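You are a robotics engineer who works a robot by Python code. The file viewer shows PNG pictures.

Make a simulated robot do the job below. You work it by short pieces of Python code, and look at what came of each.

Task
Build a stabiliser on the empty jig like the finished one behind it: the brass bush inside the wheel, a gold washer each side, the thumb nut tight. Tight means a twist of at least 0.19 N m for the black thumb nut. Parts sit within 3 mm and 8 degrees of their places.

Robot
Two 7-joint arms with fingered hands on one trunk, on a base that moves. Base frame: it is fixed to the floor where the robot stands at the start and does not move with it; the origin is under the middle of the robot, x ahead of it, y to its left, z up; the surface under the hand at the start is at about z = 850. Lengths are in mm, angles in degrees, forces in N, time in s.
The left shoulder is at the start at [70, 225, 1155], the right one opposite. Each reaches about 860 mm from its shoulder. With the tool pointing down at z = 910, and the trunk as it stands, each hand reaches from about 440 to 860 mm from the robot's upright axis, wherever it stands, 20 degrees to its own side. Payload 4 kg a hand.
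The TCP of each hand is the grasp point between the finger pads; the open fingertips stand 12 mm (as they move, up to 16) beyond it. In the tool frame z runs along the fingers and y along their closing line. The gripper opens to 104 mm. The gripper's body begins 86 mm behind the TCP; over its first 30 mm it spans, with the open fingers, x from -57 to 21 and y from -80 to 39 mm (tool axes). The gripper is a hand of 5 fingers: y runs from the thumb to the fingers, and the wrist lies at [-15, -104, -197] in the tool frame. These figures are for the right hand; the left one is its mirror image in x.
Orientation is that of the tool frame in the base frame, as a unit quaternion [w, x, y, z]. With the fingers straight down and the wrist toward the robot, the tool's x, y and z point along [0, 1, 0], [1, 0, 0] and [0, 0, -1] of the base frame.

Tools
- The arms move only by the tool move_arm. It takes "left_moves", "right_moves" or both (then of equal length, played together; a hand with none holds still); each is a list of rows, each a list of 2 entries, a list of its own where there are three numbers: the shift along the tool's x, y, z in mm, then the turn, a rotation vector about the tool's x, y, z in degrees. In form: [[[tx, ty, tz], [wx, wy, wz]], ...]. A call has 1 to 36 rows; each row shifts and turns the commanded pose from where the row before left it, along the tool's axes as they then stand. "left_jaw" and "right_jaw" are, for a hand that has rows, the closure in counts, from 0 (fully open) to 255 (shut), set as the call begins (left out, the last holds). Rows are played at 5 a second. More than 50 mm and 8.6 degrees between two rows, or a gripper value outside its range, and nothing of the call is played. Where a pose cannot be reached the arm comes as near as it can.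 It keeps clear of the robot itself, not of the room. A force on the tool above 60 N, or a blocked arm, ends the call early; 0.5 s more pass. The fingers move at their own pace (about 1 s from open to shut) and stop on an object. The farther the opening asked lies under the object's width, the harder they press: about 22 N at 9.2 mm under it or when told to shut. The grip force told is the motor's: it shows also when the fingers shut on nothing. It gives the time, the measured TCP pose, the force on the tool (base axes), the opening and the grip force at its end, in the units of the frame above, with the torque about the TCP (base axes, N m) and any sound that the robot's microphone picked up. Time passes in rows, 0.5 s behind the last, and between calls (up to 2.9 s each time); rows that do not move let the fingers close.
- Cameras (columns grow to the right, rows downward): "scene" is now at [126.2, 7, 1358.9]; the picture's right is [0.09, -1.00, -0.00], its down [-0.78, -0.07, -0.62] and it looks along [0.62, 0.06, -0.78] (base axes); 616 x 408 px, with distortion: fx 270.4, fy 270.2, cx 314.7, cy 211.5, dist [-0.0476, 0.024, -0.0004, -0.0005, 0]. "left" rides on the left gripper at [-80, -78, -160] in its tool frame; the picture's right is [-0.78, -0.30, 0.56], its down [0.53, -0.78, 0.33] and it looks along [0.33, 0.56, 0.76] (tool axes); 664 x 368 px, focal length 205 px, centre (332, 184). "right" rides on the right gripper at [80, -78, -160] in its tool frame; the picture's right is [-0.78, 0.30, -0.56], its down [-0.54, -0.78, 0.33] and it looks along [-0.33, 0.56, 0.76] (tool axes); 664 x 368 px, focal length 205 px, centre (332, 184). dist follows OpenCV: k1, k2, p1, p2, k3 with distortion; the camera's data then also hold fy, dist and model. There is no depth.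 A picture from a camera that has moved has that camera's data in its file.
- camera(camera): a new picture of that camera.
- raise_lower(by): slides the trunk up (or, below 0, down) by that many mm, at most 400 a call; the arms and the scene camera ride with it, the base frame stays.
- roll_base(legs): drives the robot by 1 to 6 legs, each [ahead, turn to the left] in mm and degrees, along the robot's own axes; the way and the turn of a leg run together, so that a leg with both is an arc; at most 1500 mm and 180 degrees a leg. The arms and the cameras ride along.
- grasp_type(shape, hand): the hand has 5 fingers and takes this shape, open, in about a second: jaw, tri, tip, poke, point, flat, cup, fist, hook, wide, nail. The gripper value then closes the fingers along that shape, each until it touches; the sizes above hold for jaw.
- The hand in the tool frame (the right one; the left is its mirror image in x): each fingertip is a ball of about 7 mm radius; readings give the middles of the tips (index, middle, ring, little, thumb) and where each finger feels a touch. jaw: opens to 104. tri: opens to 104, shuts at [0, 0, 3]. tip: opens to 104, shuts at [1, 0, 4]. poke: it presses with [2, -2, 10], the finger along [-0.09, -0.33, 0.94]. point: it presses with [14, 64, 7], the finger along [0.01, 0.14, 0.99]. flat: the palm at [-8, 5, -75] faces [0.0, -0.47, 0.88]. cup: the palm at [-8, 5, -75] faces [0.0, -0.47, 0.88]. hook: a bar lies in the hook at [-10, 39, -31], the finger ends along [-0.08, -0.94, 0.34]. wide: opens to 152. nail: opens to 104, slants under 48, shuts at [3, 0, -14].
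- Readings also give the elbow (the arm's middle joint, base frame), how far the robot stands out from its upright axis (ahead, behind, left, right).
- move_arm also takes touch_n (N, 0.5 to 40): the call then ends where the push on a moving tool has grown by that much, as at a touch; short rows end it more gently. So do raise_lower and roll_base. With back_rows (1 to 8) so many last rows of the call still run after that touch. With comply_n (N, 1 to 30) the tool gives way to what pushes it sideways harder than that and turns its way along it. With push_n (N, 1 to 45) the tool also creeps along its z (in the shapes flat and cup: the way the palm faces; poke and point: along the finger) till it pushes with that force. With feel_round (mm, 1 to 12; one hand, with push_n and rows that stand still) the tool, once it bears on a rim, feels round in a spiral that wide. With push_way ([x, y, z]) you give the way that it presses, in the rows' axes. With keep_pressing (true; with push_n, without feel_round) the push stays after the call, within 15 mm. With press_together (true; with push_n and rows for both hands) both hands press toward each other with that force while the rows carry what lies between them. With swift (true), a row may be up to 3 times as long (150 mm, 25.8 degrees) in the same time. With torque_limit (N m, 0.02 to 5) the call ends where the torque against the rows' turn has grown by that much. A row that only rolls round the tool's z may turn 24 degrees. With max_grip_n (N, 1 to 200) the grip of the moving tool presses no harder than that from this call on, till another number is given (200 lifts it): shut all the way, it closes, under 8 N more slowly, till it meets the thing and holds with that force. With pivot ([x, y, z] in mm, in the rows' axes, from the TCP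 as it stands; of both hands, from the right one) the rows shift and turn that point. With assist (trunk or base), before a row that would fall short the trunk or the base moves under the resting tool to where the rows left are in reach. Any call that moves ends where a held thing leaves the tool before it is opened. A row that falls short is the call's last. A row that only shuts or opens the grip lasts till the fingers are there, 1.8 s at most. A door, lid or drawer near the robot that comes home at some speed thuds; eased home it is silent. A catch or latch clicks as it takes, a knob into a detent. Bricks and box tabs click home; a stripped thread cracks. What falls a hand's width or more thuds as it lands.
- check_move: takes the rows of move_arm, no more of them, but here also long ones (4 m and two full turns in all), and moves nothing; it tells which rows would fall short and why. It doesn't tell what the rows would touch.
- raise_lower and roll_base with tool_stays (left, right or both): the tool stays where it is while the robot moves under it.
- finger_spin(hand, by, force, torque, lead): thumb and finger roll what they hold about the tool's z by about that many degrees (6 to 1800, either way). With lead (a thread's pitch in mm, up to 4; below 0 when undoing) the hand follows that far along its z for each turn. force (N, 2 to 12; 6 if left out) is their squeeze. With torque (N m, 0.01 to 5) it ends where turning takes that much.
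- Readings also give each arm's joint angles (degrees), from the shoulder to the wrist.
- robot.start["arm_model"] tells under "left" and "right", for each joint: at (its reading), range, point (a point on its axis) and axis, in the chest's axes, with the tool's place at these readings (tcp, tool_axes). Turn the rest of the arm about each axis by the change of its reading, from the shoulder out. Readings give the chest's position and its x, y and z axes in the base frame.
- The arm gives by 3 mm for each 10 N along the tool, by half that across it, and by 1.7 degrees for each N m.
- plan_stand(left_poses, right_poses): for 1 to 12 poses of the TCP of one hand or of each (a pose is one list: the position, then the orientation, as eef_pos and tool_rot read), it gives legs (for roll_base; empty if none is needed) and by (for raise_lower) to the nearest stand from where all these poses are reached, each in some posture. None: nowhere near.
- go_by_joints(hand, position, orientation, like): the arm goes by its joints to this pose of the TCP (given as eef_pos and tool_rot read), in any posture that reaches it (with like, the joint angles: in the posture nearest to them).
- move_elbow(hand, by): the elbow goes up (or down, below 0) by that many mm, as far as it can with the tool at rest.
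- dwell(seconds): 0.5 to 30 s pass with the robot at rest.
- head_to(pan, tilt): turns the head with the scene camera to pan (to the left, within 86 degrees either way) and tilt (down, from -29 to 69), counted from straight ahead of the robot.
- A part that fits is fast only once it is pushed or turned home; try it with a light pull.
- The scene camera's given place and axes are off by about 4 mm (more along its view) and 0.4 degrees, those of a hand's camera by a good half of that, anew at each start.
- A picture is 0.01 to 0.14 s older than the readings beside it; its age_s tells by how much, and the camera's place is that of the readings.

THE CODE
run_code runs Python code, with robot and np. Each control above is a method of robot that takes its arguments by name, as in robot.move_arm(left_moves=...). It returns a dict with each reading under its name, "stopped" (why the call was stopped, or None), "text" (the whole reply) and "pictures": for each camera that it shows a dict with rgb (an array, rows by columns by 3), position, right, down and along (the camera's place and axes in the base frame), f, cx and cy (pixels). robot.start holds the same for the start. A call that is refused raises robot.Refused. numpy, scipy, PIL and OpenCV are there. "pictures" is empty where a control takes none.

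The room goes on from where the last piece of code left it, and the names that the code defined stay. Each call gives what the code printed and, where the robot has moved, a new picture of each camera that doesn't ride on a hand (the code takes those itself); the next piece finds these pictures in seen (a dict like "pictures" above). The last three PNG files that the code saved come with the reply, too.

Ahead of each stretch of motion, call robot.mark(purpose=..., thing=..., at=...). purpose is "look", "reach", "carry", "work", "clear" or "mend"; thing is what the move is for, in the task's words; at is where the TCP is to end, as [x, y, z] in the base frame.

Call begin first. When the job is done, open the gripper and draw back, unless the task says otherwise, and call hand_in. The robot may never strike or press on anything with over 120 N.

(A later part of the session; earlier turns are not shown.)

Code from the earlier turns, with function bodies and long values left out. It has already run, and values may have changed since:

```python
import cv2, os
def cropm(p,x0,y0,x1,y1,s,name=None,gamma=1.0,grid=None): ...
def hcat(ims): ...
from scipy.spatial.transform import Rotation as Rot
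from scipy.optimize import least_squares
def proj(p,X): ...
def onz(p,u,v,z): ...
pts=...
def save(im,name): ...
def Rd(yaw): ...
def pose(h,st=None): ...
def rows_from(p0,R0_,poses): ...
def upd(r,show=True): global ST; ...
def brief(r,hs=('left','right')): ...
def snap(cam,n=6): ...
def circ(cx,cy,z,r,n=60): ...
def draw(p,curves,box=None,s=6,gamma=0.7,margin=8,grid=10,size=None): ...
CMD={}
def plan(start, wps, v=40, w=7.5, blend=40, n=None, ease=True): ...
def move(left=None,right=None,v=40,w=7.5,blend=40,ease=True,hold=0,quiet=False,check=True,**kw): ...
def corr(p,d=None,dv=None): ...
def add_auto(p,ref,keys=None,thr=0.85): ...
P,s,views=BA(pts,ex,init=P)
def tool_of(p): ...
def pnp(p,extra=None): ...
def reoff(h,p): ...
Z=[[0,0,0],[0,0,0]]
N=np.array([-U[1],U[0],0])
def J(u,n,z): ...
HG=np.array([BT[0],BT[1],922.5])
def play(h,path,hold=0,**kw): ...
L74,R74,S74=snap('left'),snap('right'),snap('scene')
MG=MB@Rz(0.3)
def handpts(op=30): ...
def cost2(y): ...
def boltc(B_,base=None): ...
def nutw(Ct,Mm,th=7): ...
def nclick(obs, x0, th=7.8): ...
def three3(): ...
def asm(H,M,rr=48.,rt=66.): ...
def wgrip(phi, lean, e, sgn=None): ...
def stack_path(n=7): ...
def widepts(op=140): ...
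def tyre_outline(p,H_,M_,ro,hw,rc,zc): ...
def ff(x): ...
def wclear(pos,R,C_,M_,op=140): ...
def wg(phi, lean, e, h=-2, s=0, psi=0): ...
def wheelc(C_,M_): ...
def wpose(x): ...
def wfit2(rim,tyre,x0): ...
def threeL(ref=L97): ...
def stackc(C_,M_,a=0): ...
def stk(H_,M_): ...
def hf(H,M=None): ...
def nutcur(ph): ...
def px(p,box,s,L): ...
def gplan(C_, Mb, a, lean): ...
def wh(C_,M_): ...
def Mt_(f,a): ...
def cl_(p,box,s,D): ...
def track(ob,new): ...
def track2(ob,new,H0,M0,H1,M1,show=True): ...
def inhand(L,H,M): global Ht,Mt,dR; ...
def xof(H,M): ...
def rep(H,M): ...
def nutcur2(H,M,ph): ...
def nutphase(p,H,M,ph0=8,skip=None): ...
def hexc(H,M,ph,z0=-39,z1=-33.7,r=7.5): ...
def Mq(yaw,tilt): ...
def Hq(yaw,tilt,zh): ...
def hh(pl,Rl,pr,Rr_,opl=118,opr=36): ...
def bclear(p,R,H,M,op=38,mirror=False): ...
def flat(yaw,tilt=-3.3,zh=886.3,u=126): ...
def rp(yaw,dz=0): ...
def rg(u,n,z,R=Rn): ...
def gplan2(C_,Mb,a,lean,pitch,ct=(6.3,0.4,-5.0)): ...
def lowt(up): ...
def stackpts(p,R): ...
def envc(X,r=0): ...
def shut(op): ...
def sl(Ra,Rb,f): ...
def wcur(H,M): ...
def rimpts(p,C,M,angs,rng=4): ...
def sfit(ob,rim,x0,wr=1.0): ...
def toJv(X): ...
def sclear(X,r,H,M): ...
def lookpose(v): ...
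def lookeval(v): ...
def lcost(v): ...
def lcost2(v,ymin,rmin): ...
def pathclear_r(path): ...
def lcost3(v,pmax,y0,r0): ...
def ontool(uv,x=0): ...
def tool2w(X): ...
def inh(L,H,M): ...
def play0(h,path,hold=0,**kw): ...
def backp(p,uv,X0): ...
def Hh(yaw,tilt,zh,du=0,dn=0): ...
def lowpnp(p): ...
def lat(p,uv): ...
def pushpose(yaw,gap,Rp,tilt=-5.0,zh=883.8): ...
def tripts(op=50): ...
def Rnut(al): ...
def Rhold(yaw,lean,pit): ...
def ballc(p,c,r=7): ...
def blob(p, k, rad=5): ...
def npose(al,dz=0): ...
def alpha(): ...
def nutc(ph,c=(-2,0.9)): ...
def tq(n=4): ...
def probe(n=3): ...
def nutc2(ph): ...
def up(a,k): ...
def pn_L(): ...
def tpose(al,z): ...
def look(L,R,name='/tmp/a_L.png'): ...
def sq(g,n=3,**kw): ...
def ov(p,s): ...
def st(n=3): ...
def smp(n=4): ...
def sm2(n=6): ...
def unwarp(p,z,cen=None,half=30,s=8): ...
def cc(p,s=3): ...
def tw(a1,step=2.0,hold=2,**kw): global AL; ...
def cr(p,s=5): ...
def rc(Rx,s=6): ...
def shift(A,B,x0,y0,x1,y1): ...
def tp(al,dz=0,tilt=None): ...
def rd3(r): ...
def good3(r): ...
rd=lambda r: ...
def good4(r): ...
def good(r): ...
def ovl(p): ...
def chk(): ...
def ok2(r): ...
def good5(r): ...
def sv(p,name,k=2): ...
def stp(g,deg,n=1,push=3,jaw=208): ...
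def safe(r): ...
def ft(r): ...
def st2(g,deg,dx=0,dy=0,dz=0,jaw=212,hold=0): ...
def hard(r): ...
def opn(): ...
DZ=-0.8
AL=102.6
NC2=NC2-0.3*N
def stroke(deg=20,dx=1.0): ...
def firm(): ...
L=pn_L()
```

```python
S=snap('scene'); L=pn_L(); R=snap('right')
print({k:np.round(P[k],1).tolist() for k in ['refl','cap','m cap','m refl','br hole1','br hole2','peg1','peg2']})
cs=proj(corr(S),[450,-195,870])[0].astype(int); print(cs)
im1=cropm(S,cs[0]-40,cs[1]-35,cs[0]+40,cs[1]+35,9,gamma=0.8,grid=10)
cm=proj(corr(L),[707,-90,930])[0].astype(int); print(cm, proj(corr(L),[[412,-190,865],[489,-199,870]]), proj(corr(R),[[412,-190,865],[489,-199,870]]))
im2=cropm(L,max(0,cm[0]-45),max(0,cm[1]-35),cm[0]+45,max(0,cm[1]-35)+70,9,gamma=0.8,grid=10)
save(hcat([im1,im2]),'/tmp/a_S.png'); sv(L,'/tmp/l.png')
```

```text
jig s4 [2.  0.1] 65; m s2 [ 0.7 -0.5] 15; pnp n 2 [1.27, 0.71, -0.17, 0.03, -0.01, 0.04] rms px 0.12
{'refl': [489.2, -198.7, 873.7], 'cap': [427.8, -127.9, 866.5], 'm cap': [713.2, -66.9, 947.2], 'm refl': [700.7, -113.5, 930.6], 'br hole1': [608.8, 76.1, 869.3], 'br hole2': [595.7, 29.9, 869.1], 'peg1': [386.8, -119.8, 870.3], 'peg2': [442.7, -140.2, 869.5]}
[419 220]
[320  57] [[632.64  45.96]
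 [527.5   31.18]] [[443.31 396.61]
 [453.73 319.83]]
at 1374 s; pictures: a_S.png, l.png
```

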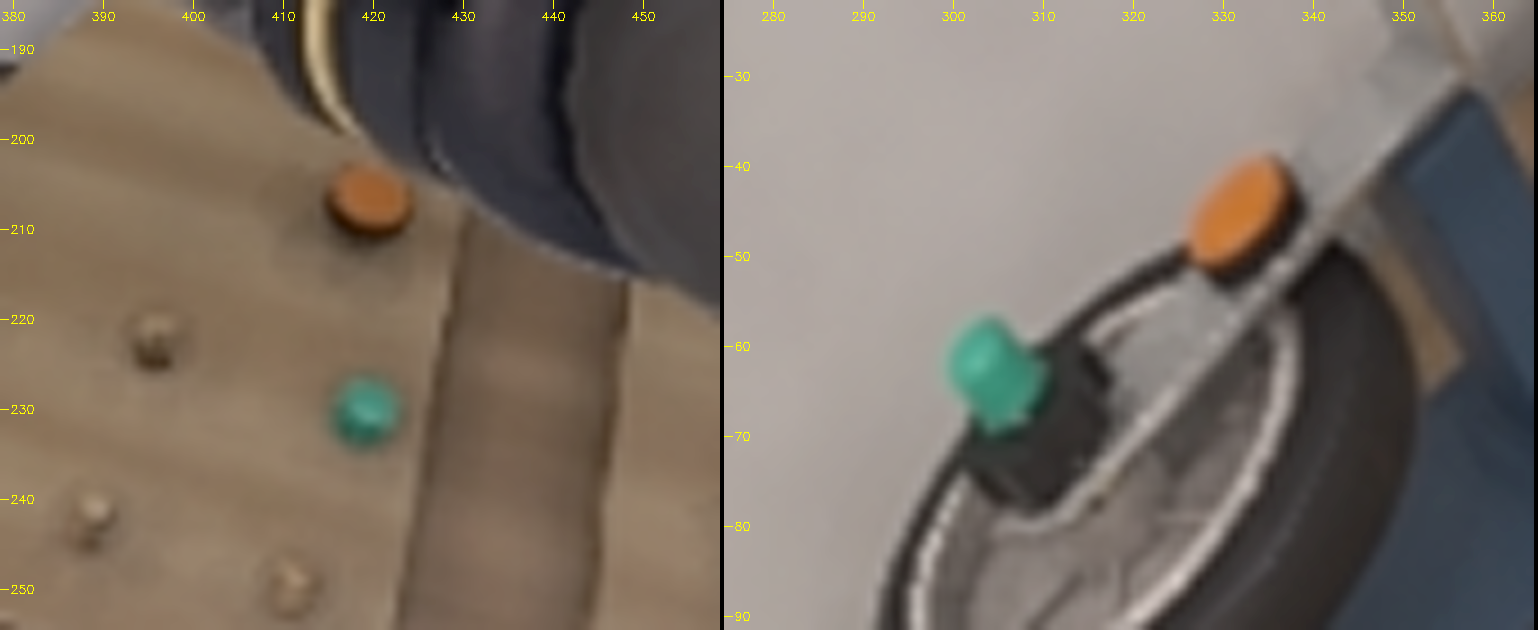

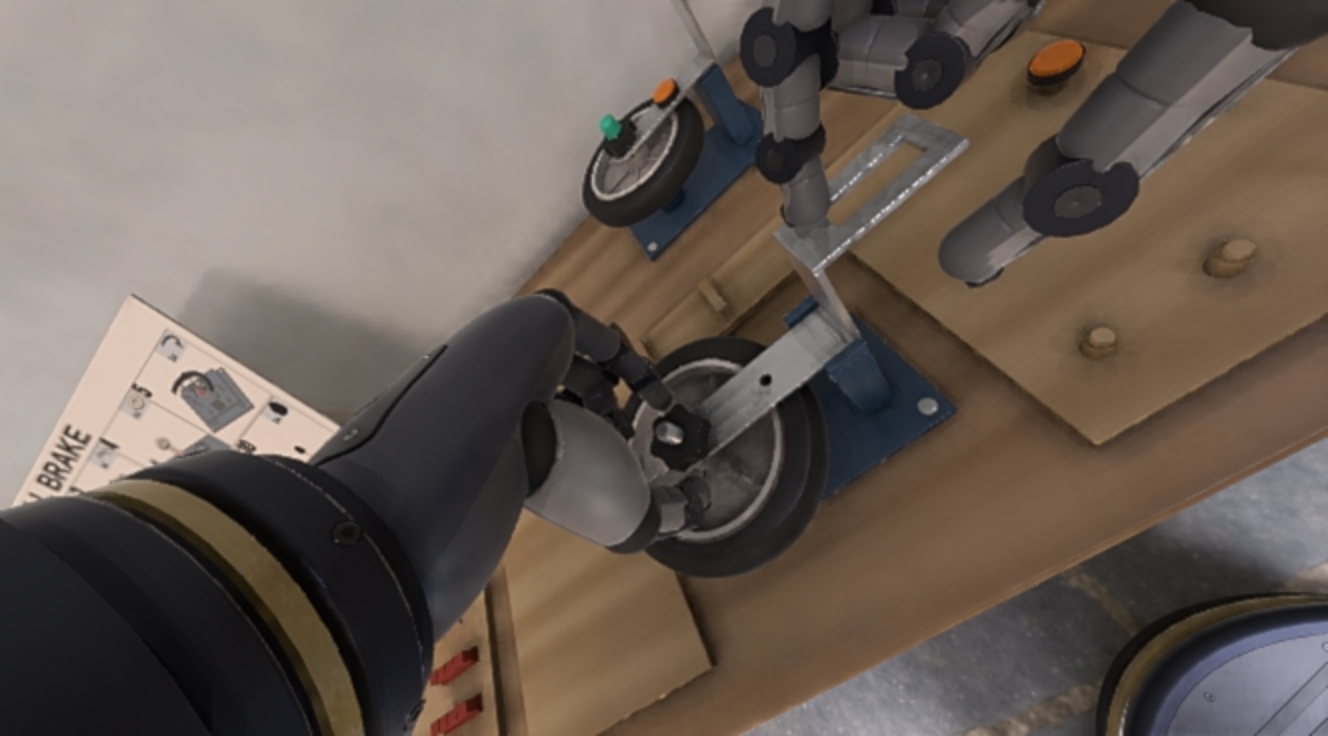

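```python
add_auto(S,S74,keys=['jig s2','jig s4','jig s3'],thr=0.8)
try: pnp(S)
except Exception as e: print('no pnp',e)
CAP=onz(corr(S),419.0,230.2,864.5); print('cap',CAP, 'refl',onz(corr(S),419.7,206.5,873.7))
print('peg check',onz(corr(S),410.8,248.5,869),onz(corr(S),389,241,869),onz(corr(S),396,221.8,869))
reoff('left',L)
R=snap('right')
for k,rad in (('jig s4',6),):
    pts[k].append((R,*blob(R,k,rad)))
pnp(R); reoff('right',R)
def hh2(pl,Rl,pr,Rr_):
    A=handpts(36); A[:,0]*=-1; B=handpts(30); a=pl+A[:,:3]@Rl.T; b=pr+B[:,:3]@Rr_.T
    return round(float((np.linalg.norm(a[:,None]-b[None],axis=2)-A[:,3][:,None]-B[:,3][None]).min()),1)
PARK=(np.array([505,255,1000.]),Rd(-35))
for yaw in (-16,0,10,20,30):
    print(yaw,'refl seat',bclear(J(47.7,0,934.5),Rd(yaw),HG,MG,op=22),bclear(J(47.7,0,934.5),Rd(yaw),HG,MG,op=34),'cap',bclear(J(0,0,945),Rd(yaw),HG,MG,op=26),'hands',hh2(*PARK,J(0,0,945),Rd(yaw)),hh2(*PARK,J(0,0,990),Rd(yaw)))
pl,Rl=CMD['left']; pr,Rr=CMD['right']
WL=[(pl+[0,0,45],Rl),PARK]
WR=[(pr+[-3,-12,22],Rr),(np.array([CAP[0]+5,CAP[1]+35,985]),Rd(3)),(np.array([CAP[0],CAP[1],912]),Rd(3))]
n=max(len(plan(CMD['left'],WL,30,7,25)),len(plan(CMD['right'],WR,30,7,25)))
pa=plan(CMD['left'],WL,30,7,25,n); pb=plan(CMD['right'],WR,30,7,25,n)
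for a,b in zip(pa,pb): print(a[0].round(),b[0].round(),min(bclear(*b,HG,MG,op=31).values()),min(bclear(*a,HG,MG,op=38,mirror=True).values()),hh2(*a,*b))
print(robot.check_move(left_moves=rows_from(*CMD['left'],pa),right_moves=rows_from(*CMD['right'],pb))['text'])
```

```text
jig s2 0.96 [0.4 0.  0. ]; jig s4 0.99 [-0.6 -0.6  0. ]; jig s3 0.99 [-0.4 -0.2  0. ]; 
pnp n 3 [0.08, 0.11, 0.0, 0.0, -0.01, 0.02] rms px 0.12
cap [ 425.66 -190.83  864.5 ] refl [ 488.35 -198.4   873.7 ]
peg check [ 372.79 -165.    869.  ] [ 387.39 -119.91  869.  ] [ 441.02 -139.52  869.  ]
tool [492.8   70.59 934.84] reading [492.7  70.5 935. ] rot err [ 0.04  0.01 -0.13]
jig s4 [-0.3  0.1] 36; pnp n 1 [0.16, -0.13, 0.04, -0.01, -0.01, -0.01] rms px 0.03
tool [444.86 -31.23 987.71] reading [443.9 -31.9 988.2] rot err [-0.07  0.66  0.25]
-16 refl seat {'upper': -1.0, 'riser': -1.0} {'upper': -1.0, 'riser': -1.0} cap {'upper': 39.9, 'riser': 39.9} hands 50.0 33.7
0 refl seat {'upper': 1.5, 'riser': 1.5} {'upper': 1.5, 'riser': 1.5} cap {'upper': 43.9, 'riser': 43.9} hands 56.0 40.9
10 refl seat {'upper': 7.0, 'riser': 7.0} {'upper': 7.0, 'riser': 7.0} cap {'upper': 48.6, 'riser': 48.6} hands 67.1 53.6
20 refl seat {'upper': 11.9, 'riser': 11.9} {'upper': 11.9, 'riser': 11.9} cap {'upper': 53.0, 'riser': 53.0} hands 81.9 70.1
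30 refl seat {'upper': 7.9, 'riser': 7.8} {'upper': 8.0, 'riser': 7.9} cap {'upper': 46.8, 'riser': 46.8} hands 98.9 88.6
[493.  71. 938.] [444. -33. 991.] 12.0 72.5 73.2
[493.  71. 949.] [ 443.  -40. 1001.] 21.7 73.4 79.4
[493.  72. 965.] [ 441.  -52. 1006.] 24.1 77.6 88.3
[494.  83. 979.] [ 439.  -70. 1004.] 22.1 88.7 96.0
[495. 105. 984.] [ 437.  -89. 1000.] 20.9 108.7 114.5
[497. 129. 986.] [ 435. -108.  995.] 31.7 130.8 136.3
[498. 152. 989.] [ 433. -128.  991.] 48.4 153.3 158.9
[500. 176. 991.] [ 432. -146.  986.] 66.4 176.0 183.4
[501. 200. 994.] [ 430. -162.  971.] 78.5 198.5 216.2
[503. 223. 997.] [ 428. -174.  946.] 87.3 220.4 256.9
[504. 241. 998.] [ 427. -183.  927.] 94.4 237.0 289.4
[ 505.  251. 1000.] [ 426. -189.  916.] 97.8 247.0 309.2
[ 505.  255. 1000.] [ 426. -191.  912.] 99.0 250.3 315.8
every row is in reach
left fingertips at the last pose, as now bent (base frame): [[527.0, 240.0, 995.0], [508.0, 265.0, 1045.0], [514.0, 280.0, 1054.0], [520.0, 289.0, 1060.0], [484.0, 269.0, 996.0]]
right fingertips at the last pose, as now bent (base frame): [[447.0, -190.0, 908.0], [423.0, -201.0, 959.0], [420.0, -217.0, 967.0], [420.0, -228.0, 974.0], [402.0, -193.0, 910.0]]
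at 1374 s; pictures: scene
```

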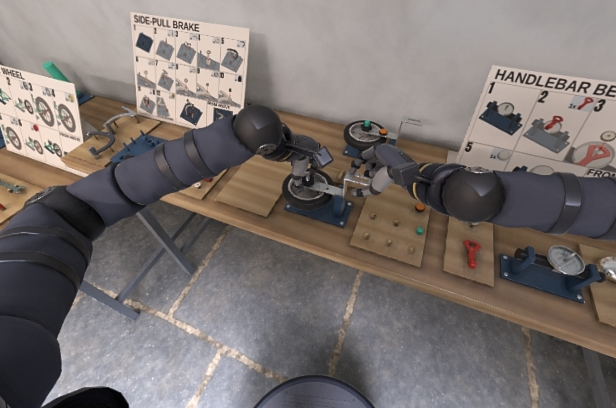

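```python
robot.mark(purpose='reach',thing='green cap',at=[float(CAP[0]),float(CAP[1]),912.0])
r=upd(robot.move_arm(left_moves=rows_from(*CMD['left'],pa),right_moves=rows_from(*CMD['right'],pb),right_jaw=180,max_grip_n=6))
print(r['stopped']); CMD['left']=pa[-1]; CMD['right']=pb[-1]; brief(r)
R=snap('right'); L=snap('left'); sv(R,'/tmp/r.png'); sv(L,'/tmp/l.png')
c=proj(corr(R),CAP)[0].astype(int); c3=proj(corr(R),P['refl'])[0].astype(int); print(c,c3)
save(hcat([cropm(R,c[0]-25,c[1]-25,c[0]+25,c[1]+25,14,gamma=0.8,grid=10),cropm(R,c3[0]-25,c3[1]-25,c3[0]+25,c3[1]+25,14,gamma=0.8,grid=10)]),'/tmp/a_R.png')
```

```text
None
t: 1376.6 | left joints allow a turn about the tool's z of: [150.0, -190.0] | right joints allow a turn about the tool's z of: [300.0, -40.0]
left pos [505.5 254.9 999.3] rot [ -0.41  -0.08 -34.97] F [0.7, -0.7, -0.1] T [-0.01, 0.0, -0.02] w 39.1 gf 0.1 tip
   tips [[-0.1, 25.8, 3.2], [8.8, -4.0, -47.3], [24.3, -6.7, -55.6], [35.7, -7.6, -62.5], [0.0, -25.6, 2.5]] q [66.1, 56.6, -52.3, 100.3, 78.4, -71.9, 2.7]
right pos [ 425.4 -193.4  913.5] rot [0.   0.49 3.08] F [-0.8, 0.7, -0.4] T [0.03, -0.01, 0.03] w 32.1 gf 0.1 tip
   tips [[0.0, 21.3, 4.3], [-9.1, -2.7, -46.9], [-24.7, -7.1, -55.0], [-35.8, -8.0, -62.0], [0.0, -22.7, 2.3]] q [108.7, 53.1, -123.2, 126.0, -130.7, 59.6, -95.5]
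[302 228] [331 186]
at 1377 s; pictures: scene, r.png, l.png, a_R.png
```

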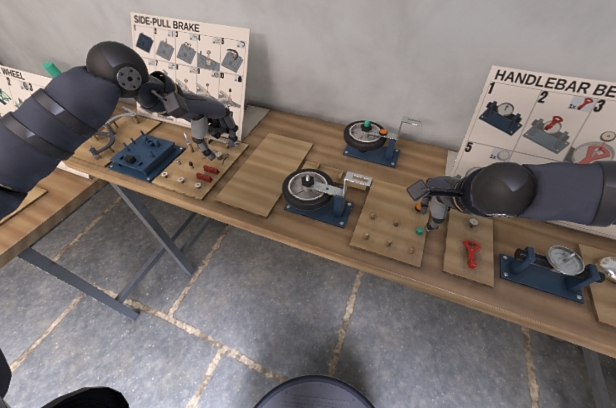

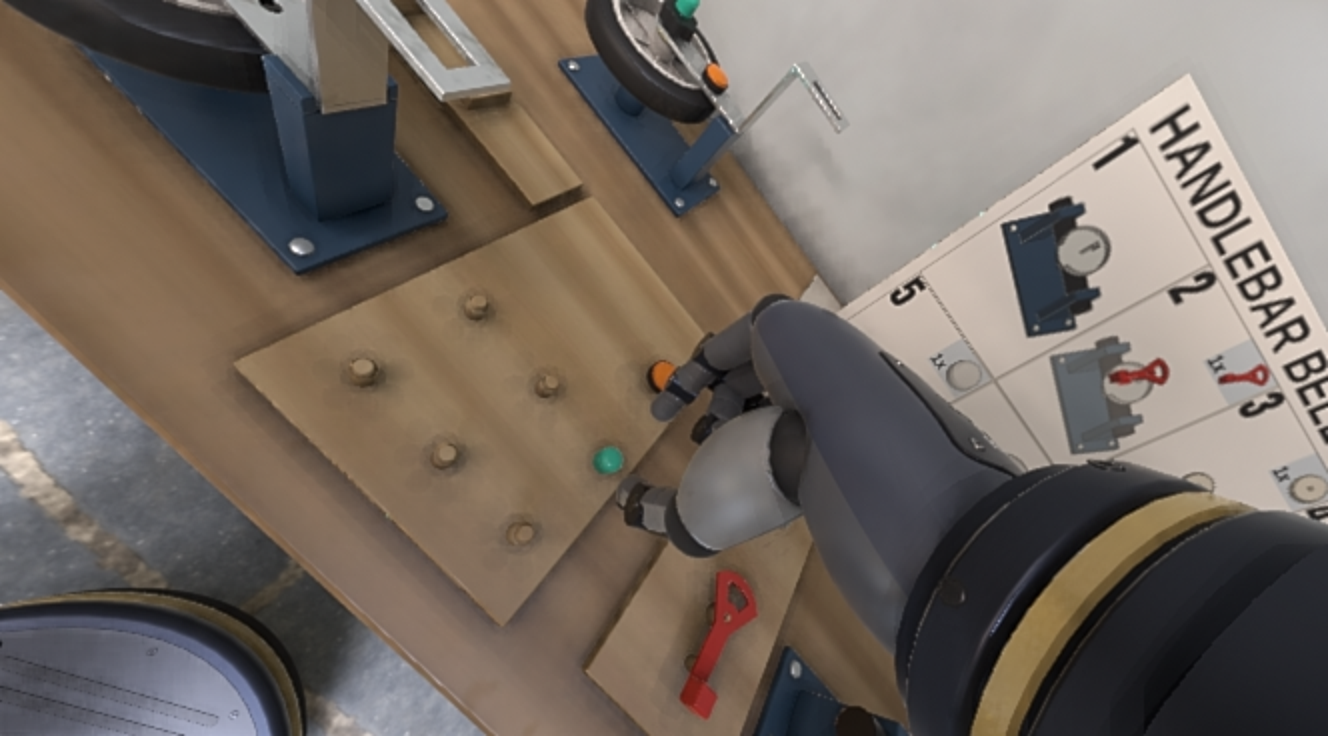

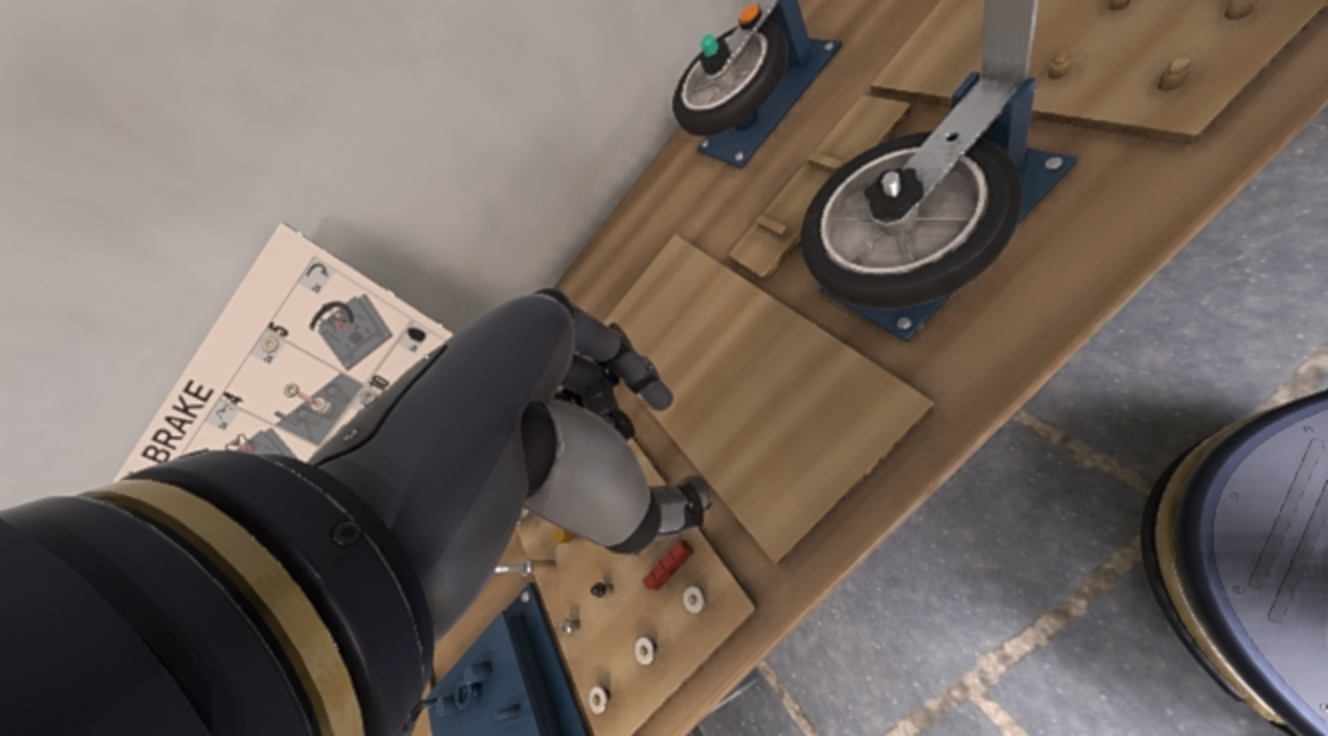

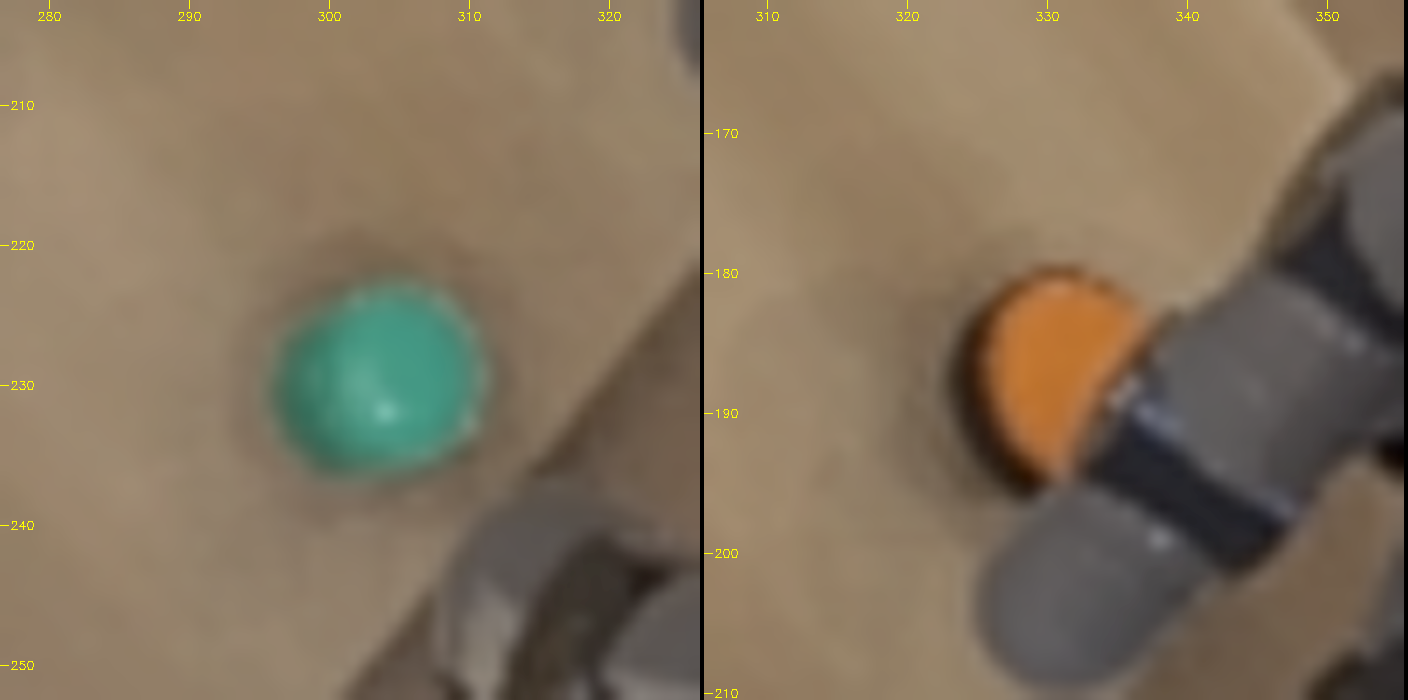

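```python
def pn(p,keys):
    for k,rad in keys:
        try: pts[k].append((p,*blob(p,k,rad)))
        except Exception as e: print(k,'fail',end='; ')
    pnp(p); return p
pn(R,[('jig s4',7),('jig s3',6),('m s2',3),('m s4',3),('m s3',3)])
pn(L,[('jig s4',5),('jig s2',5),('m s2',3),('m s4',3)])
print(tool_of(R)[0],pose('right')[0],CMD['right'][0])
def green(p):
    a=p['rgb'].astype(float); return a[...,1]-a[...,0]
def contour(img,c,rad,lev=None,up=8):
    x0,y0=int(c[0])-rad,int(c[1])-rad; x0=max(0,x0); y0=max(0,y0); w=cv2.resize(img[y0:y0+2*rad+1,x0:x0+2*rad+1].astype(np.float32),None,fx=up,fy=up,interpolation=cv2.INTER_CUBIC)
    if lev is None: lev=(np.percentile(w,10)+np.percentile(w[w>(w.max()+w.min())/2],50))/2
    cs,_=cv2.findContours((w>lev).astype(np.uint8),cv2.RETR_EXTERNAL,cv2.CHAIN_APPROX_NONE); cc=max(cs,key=len)[:,0].astype(float)
    return (cc+.5)/up-.5+[x0,y0]
def capmodel(b,r,hc,hd,ax=(0,0)):
    out=[circ(0,0,0,r,48)]+[circ(0,0,hc+hd*np.sin(t),r*np.cos(t),48) for t in np.linspace(0,1.5,9)]
    X=np.vstack(out); X=X+np.outer(X[:,2],[ax[0],ax[1],0]); return X+b
DIRS=np.stack([np.cos(np.linspace(0,2*np.pi,36,endpoint=False)),np.sin(np.linspace(0,2*np.pi,36,endpoint=False))],1)
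sup=lambda uv:(uv@DIRS.T).max(0)
cR=contour(green(R),proj(corr(R),CAP)[0],14)
cS=contour(green(S),proj(corr(S),CAP)[0],9)
Lp=pts['jig s4'][-4][0] if pts['jig s4'][-4][0]['cam']=='left' else None
Ls=[o[0] for o in pts['m s2'] if o[0]['cam']=='left'][-6:]
cM=[contour(green(p),proj(corr(p),[713.2,-66.9,941])[0],10) for p in Ls]
def f(x):
    res=[sup(proj(corr(R),capmodel([x[0],x[1],857],*x[2:5])))-sup(cR)]
    for p,c_,k in zip(Ls,cM,range(9)):
        res.append(0.5*(sup(proj(corr(p),capmodel([713.2,-66.9,933],*x[2:5]))+x[5+2*k:7+2*k])-sup(c_)))
    return np.concatenate(res)
s=least_squares(f,[CAP[0],CAP[1],7,10,4]+[0]*12,loss='soft_l1',f_scale=0.3); print(s.x.round(2),np.sqrt(np.mean(s.fun**2)))
CB=np.array([s.x[0],s.x[1],857]); CD=s.x[2:5].copy()
print('scene resid',(sup(proj(corr(S),capmodel(CB,*CD)))-sup(cS)).round(1)[::4])
save(hcat([draw(R,[capmodel(CB,*CD)[::3]],size=600),draw(Ls[-2],[capmodel([713.2,-66.9,933],*CD)[::3]],size=600)]),'/tmp/a_R.png')
```

```text
jig s4 [1.  1.1] 72; jig s3 [1.2 0.8] 44; m s2 [0.5 0.5] 15; m s4 [0.6 0.8] 15; m s3 [ 2.5 -1.3] 45; pnp n 5 [0.35, 1.05, -0.24, 0.06, 0.02, 0.0] rms px 0.8
jig s4 [-1.3  0.8] 33; jig s2 [-0.8  0.8] 31; m s2 [-0.7  0.7] 14; m s4 [-0.8  0.9] 10; pnp n 4 [-0.42, -0.82, 0.1, -0.05, 0.02, -0.08] rms px 0.08
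[ 425.88 -192.35  911.68] [ 425.4 -193.4  913.5] [ 425.66 -190.83  912.  ]
[ 426.87 -192.51    6.63    8.66    5.29   -1.37   -1.85   -1.21   -2.34   -1.21   -2.62   -1.59   -2.22   -1.59   -2.22   -1.02   -1.8 ] 0.09655448313656502
scene resid [ 0.1  0.1  0.2 -0.1 -0.2 -0.4 -0.4 -0.1  0.1]
at 1377 s; pictures: a_R.png
```

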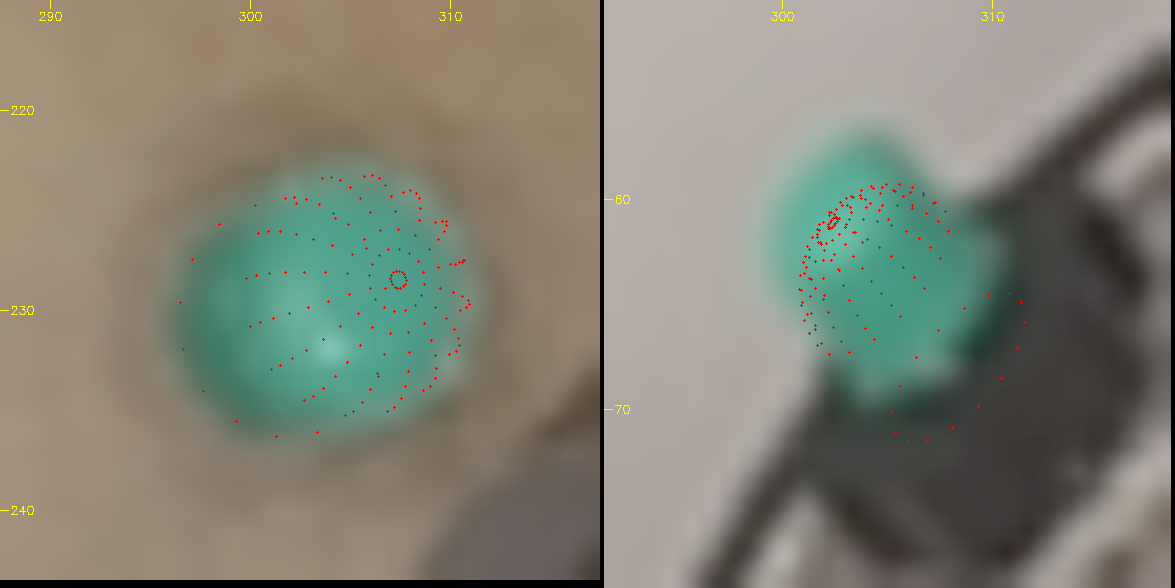

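```python
pts['m s3']=[o for o in pts['m s3'] if o[0] is not R]; pnp(R); print(tool_of(R)[0])
views=[]
allp=[]
for k in pts:
    for o in pts[k]:
        if not any(o[0] is q for q in allp): allp.append(o[0])
print(len(allp))
for p in allp:
    if 'dv' not in p: continue
    q=corr(p); uv=proj(q,[713.2,-66.9,942])[0]; H_,W_=p['rgb'].shape[:2]
    d=(np.array([713.2,-66.9,942])-q['position'])
    if d@q['along']<50 or not(12<uv[0]<W_-12 and 12<uv[1]<H_-12): continue
    g=green(p); w=g[int(uv[1])-4:int(uv[1])+5,int(uv[0])-4:int(uv[0])+5]
    if w.max()<40: continue
    c_=contour(g,uv,11); rs=sup(proj(q,capmodel([713.2,-66.9,935],*CD)))-sup(c_)
    wid=rs[:18]+rs[18:]
    if np.abs(wid).max()>1.3: continue
    nm=sum(any(o[0] is p for o in pts[k]) for k in ('m s2','m s3','m s4'))
    views.append((p,c_,nm,np.degrees(np.arctan2(d[1],d[0])),np.degrees(np.arctan2(-d[2],np.hypot(*d[:2]))),np.linalg.norm(d)))
print(len(views))
sel=[]
for v in views:
    if v[2]>=1 and not any(abs(v[3]-w[3])<3 and abs(v[4]-w[4])<3 for w in sel): sel.append(v)
for v in sel: print(v[0]['cam'],v[2],np.round(v[3:],0))
def f(x): return np.concatenate([sup(proj(corr(v[0]),capmodel(x[:3],*x[3:6])))-sup(v[1]) for v in sel]+[sup(proj(corr(R),capmodel([x[6],x[7],857],*x[3:6])))-sup(cR)])
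s=least_squares(f,[713.2,-66.9,935,*CD,*CB[:2]],loss='soft_l1',f_scale=0.3); print(s.x.round(2),np.sqrt(np.mean(s.fun**2)))
MCB=s.x[:3].copy()
```

```text
pnp n 4 [0.23, 1.07, -0.05, 0.02, -0.0, 0.02] rms px 0.16
[ 425.85 -192.41  911.95]
390
277
scene 3 [ -7.  35. 719.]
right 2 [ 28.  54. 451.]
right 2 [ 22.  48. 489.]
left 2 [-20.  43. 537.]
right 1 [-20.  -7. 415.]
scene 1 [ -7.  32. 774.]
left 1 [-29.  17. 397.]
left 2 [-44.  26. 490.]
left 2 [-14.  22. 370.]
right 1 [-19.  21. 455.]
left 2 [-11.  31. 356.]
left 1 [-11.  26. 340.]
left 1 [-16.  25. 372.]
[ 713.77  -67.13  936.53    6.77    9.46    3.98  426.91 -192.66] 0.29605598903953656
at 1377 s; pictures: none, as the robot has not moved
```

```python
CB=np.array([426.9,-192.6,857]); CD=np.array([6.8,9.3,4.3])
T_,R_=tool_of(R); CMD['right']=(T_.copy(),R_.copy())
RG=Rd(3)@Rot.from_rotvec([np.radians(-1.5),0,0]).as_matrix()
PCR=np.array([0,-0.7,3.3])
tgt=np.array([CB[0],CB[1],866.2])-RG@PCR; print(tgt, (RG@np.array([0,14,4.2]))[2],(RG@np.array([0,-15,2.5]))[2])
robot.mark(purpose='reach',thing='green cap',at=[float(x) for x in tgt])
r=move(right=[(tgt,RG)],v=12,w=3,right_jaw=200,touch_n=4)
R=snap('right'); pn(R,[('jig s4',7),('jig s3',6)]); T_,R_=tool_of(R); print(T_)
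c=proj(corr(R),CB+[0,0,8])[0].astype(int)
save(draw(R,[capmodel(CB,*CD)[::4]],box=(c[0]-35,c[1]-35,c[0]+35,c[1]+35),s=12),'/tmp/a_R.png')
```

```text
[ 427.51 -192.57  869.52] -3.832083488587116 -2.89179753705699
stopped: None
t: 1378.8 | right joints allow a turn about the tool's z of: [300.0, -40.0]
right pos [ 426.2 -191.6  869.8] rot [ 0.08 -1.38  3.24] F [0.1, 0.0, 1.9] T [-0.01, 0.06, -0.02] w 22.7 gf 0.0 tip
   tips [[0.2, 18.0, 4.1], [-9.1, -2.7, -46.9], [-24.7, -7.1, -55.0], [-35.8, -8.0, -62.0], [-0.6, -19.0, 3.2]] q [101.2, 52.2, -124.1, 124.8, -142.0, 58.4, -89.6]
    right_touch: [-, -, -, -, [4.7, -21.6, 11.4]]
   meas-cmd [-1.31  0.97  0.28]
jig s4 [0.1 1.5] 93; jig s3 [0.4 1. ] 55; pnp n 2 [0.62, 0.63, 0.17, 0.03, -0.02, 0.01] rms px 0.16
[ 427.72 -190.86  869.21]
at 1379 s; pictures: scene, a_R.png
```

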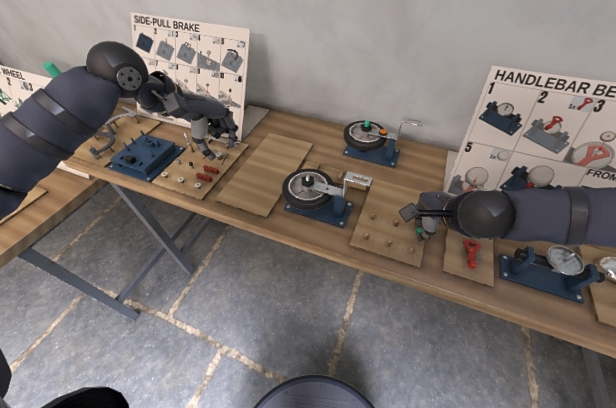

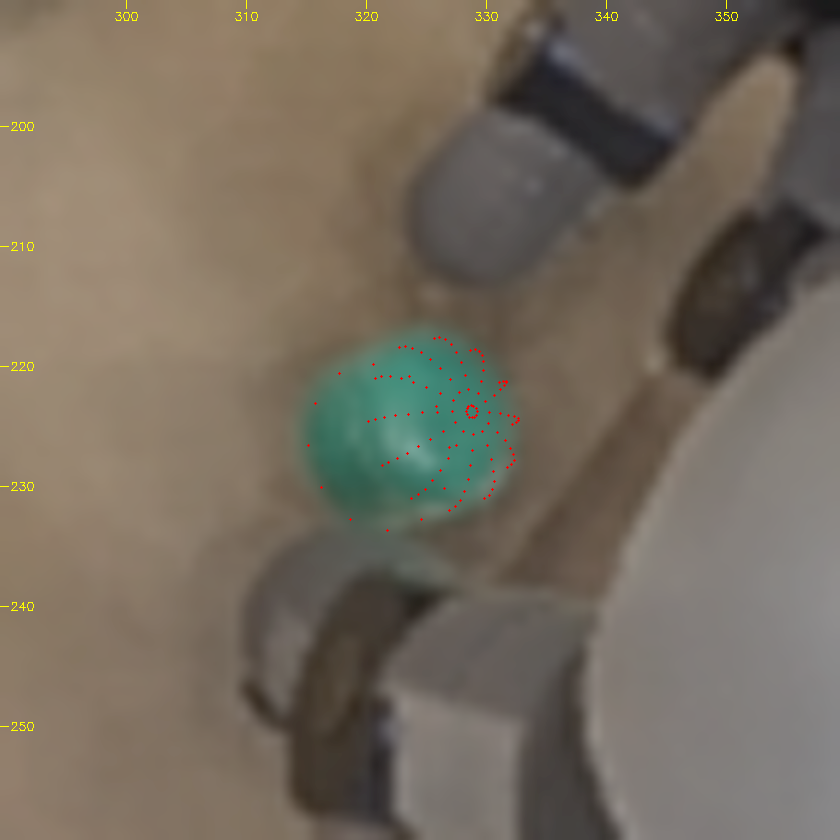

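```python
cR2=contour(green(R),proj(corr(R),CB+[0,0,8])[0],14)
s=least_squares(lambda x:sup(proj(corr(R),capmodel([x[0],x[1],857],*CD)))-sup(cR2),CB[:2],loss='soft_l1',f_scale=0.3); print(s.x,np.sqrt(np.mean(s.fun**2)))
ct=R_.T@(np.array([*s.x,866.2])-T_); print('cap in tool',ct)
d=np.array([ct[0]-0.0,ct[1]+0.6,-0.8]); print(d)
r=upd(robot.move_arm(right_moves=[[d.tolist(),[0,0,0]]])); CMD['right']=(T_+R_@d,R_.copy()); brief(r,['right'])
r=upd(robot.move_arm(right_moves=[Z]*3,right_jaw=238,max_grip_n=6)); print(r['stopped']); brief(r,['right'])
R=snap('right'); c=proj(corr(R),CB+[0,0,8])[0].astype(int)
save(cropm(R,c[0]-35,c[1]-35,c[0]+35,c[1]+35,12,gamma=0.7,grid=10),'/tmp/a_R.png')
```

```text
[ 427.02 -192.06] 0.330833980159585
cap in tool [-1.16 -0.84  2.99]
[-1.16 -0.24 -0.8 ]
t: 1379.4 | right joints allow a turn about the tool's z of: [300.0, -40.0]
right pos [ 425.3 -193.7  872. ] rot [ 0.08 -1.38  3.24] F [-0.2, -0.5, 3.2] T [-0.01, 0.05, 0.0] w 20.5 gf 0.0 tip
   tips [[0.2, 18.0, 4.1], [-9.1, -2.7, -46.9], [-24.7, -7.1, -55.0], [-35.8, -8.0, -62.0], [-0.6, -19.0, 3.2]] q [101.4, 52.3, -124.1, 124.8, -141.7, 58.3, -89.9]
    right_touch: [-, -, -, -, [3.7, -22.1, 13.3]]
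None
t: 1380.9 | right joints allow a turn about the tool's z of: [300.0, -40.0]
right pos [ 425.5 -193.9  871.6] rot [ 0.08 -1.38  3.24] F [0.7, 0.1, 1.0] T [-0.02, -0.01, -0.03] w 10.5 gf 6.1 tip
   tips [[1.1, 11.2, 3.9], [-9.1, -2.7, -54.6], [-25.2, -5.9, -63.3], [-35.5, -7.1, -68.2], [0.2, -12.5, 2.8]] q [101.3, 52.3, -124.1, 124.8, -141.8, 58.3, -89.8]
    right_mean force: [-0.15, -0.04, 1.37]
    right_touch: [[0.2, 7.2, 3.7], -, -, -, [0.2, -7.5, 5.2]]
at 1381 s; pictures: scene, a_R.png
```

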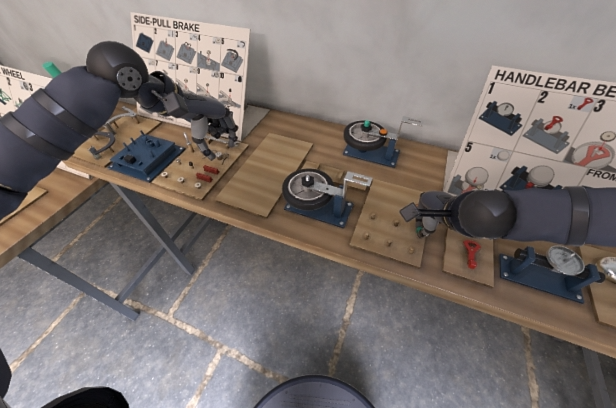

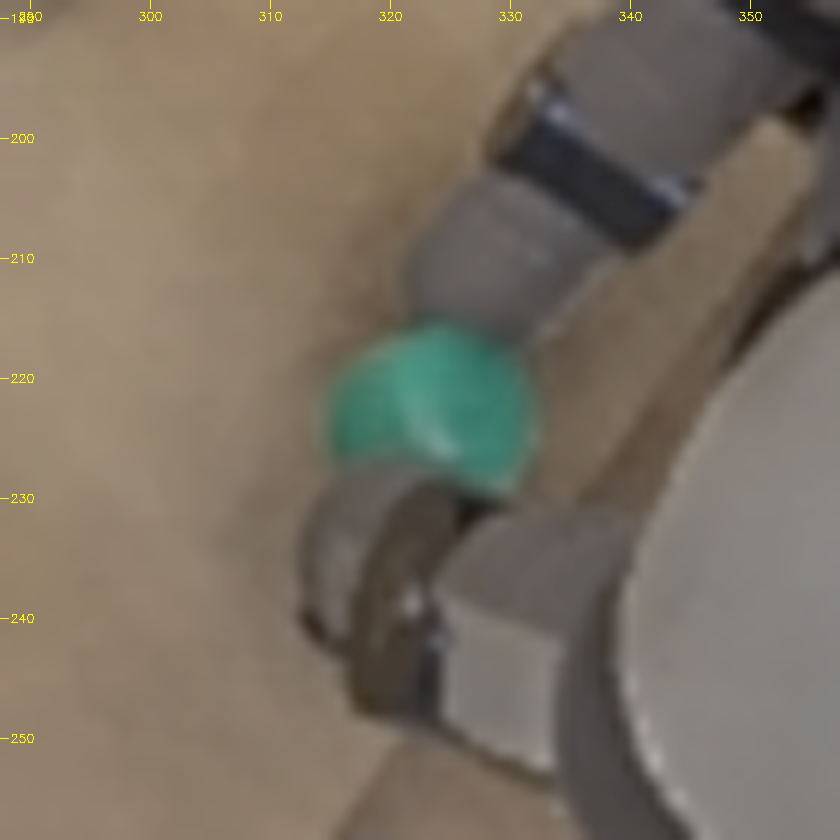

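```python
pn(R,[('jig s4',7),('jig s3',6)]); T_,R_=tool_of(R); print(T_,CMD['right'][0])
TX=Rot.from_rotvec([np.radians(-1.5),0,0]).as_matrix()
RP=Rd(18)@TX
BT=J(-0.7,0.75,944.65); print(BT)
tgt=BT+[0,0,10+9.3]-RP@PCR; print(tgt)
p0=CMD['right'][0]
W=[(p0+[0,0,50],CMD['right'][1]),(np.array([435,-140,1008.]),Rd(6)@TX),(np.array([472,10,1012.]),Rd(14)@TX),(tgt+[0,0,22],RP),(tgt,RP)]
path=plan(CMD['right'],W,34,7,28)
for b in path: print(b[0].round(),min(bclear(*b,HG,MG,op=14).values()),hh2(*CMD['left'],*b))
robot.mark(purpose='carry',thing='green cap',at=[float(x) for x in tgt])
assert min(min(bclear(*b,HG,MG,op=14).values()) for b in path)>14
r=play('right',path)
R=snap('right'); L=snap('left')
c=proj(corr(R),BT+[0,0,8])[0].astype(int); cl=proj(corr(L),BT+[0,0,10])[0].astype(int)
save(hcat([cropm(R,c[0]-35,c[1]-35,c[0]+35,c[1]+35,10,gamma=0.7,grid=10),cropm(L,cl[0]-28,cl[1]-28,cl[0]+28,cl[1]+28,12,gamma=0.7,grid=10)]),'/tmp/a_R.png'); sv(R,'/tmp/r.png')
```

```text
jig s4 [-0.9 -0.9] 93; jig s3 [-0.  -0.9] 58; pnp n 2 [0.13, -0.27, -0.7, -0.02, 0.01, -0.0] rms px 0.17
[ 427.52 -192.31  870.2 ] [ 427.53 -192.04  870.  ]
[493.66  68.57 944.65]
[494.25  68.75 967.27]
[ 428. -192.  874.] 101.2 329.6
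[ 428. -192.  886.] 99.7 325.7
[ 428. -191.  906.] 98.7 319.1
[ 429. -184.  932.] 95.3 306.6
[ 431. -168.  961.] 82.6 287.6
[ 434. -151.  989.] 71.6 269.4
[ 438. -127. 1006.] 54.1 247.4
[ 446.  -96. 1009.] 29.8 218.4
[ 454.  -63. 1010.] 22.0 188.2
[ 462.  -31. 1011.] 22.8 158.1
[ 470.    1. 1010.] 24.0 128.4
[ 480.   32. 1004.] 40.0 100.3
[489.  54. 993.] 58.6 79.9
[494.  67. 982.] 67.2 70.0
[494.  69. 971.] 66.0 70.9
[494.  69. 967.] 63.7 72.0
stopped: None
t: 1384.4 | right joints allow a turn about the tool's z of: [100.0, -40.0]
right pos [491.9  68.  966.8] rot [ 0.   -1.79 18.07] F [0.8, 0.7, -0.1] T [0.01, 0.03, 0.01] w 10.5 gf 3.3 tip
   tips [[1.7, 12.8, 3.5], [-8.8, -3.1, -53.1], [-24.7, -6.3, -60.5], [-36.0, -6.8, -66.2], [0.2, -12.5, 2.8]] q [106.6, 10.8, -110.4, 95.4, -114.9, 58.5, -101.1]
    right_touch: [[-0.3, 7.8, 3.9], -, -, -, [-1.8, -6.0, 2.7]]
   meas-cmd [-2.35 -0.75 -0.47]
at 1384 s; pictures: scene, a_R.png, r.png
```

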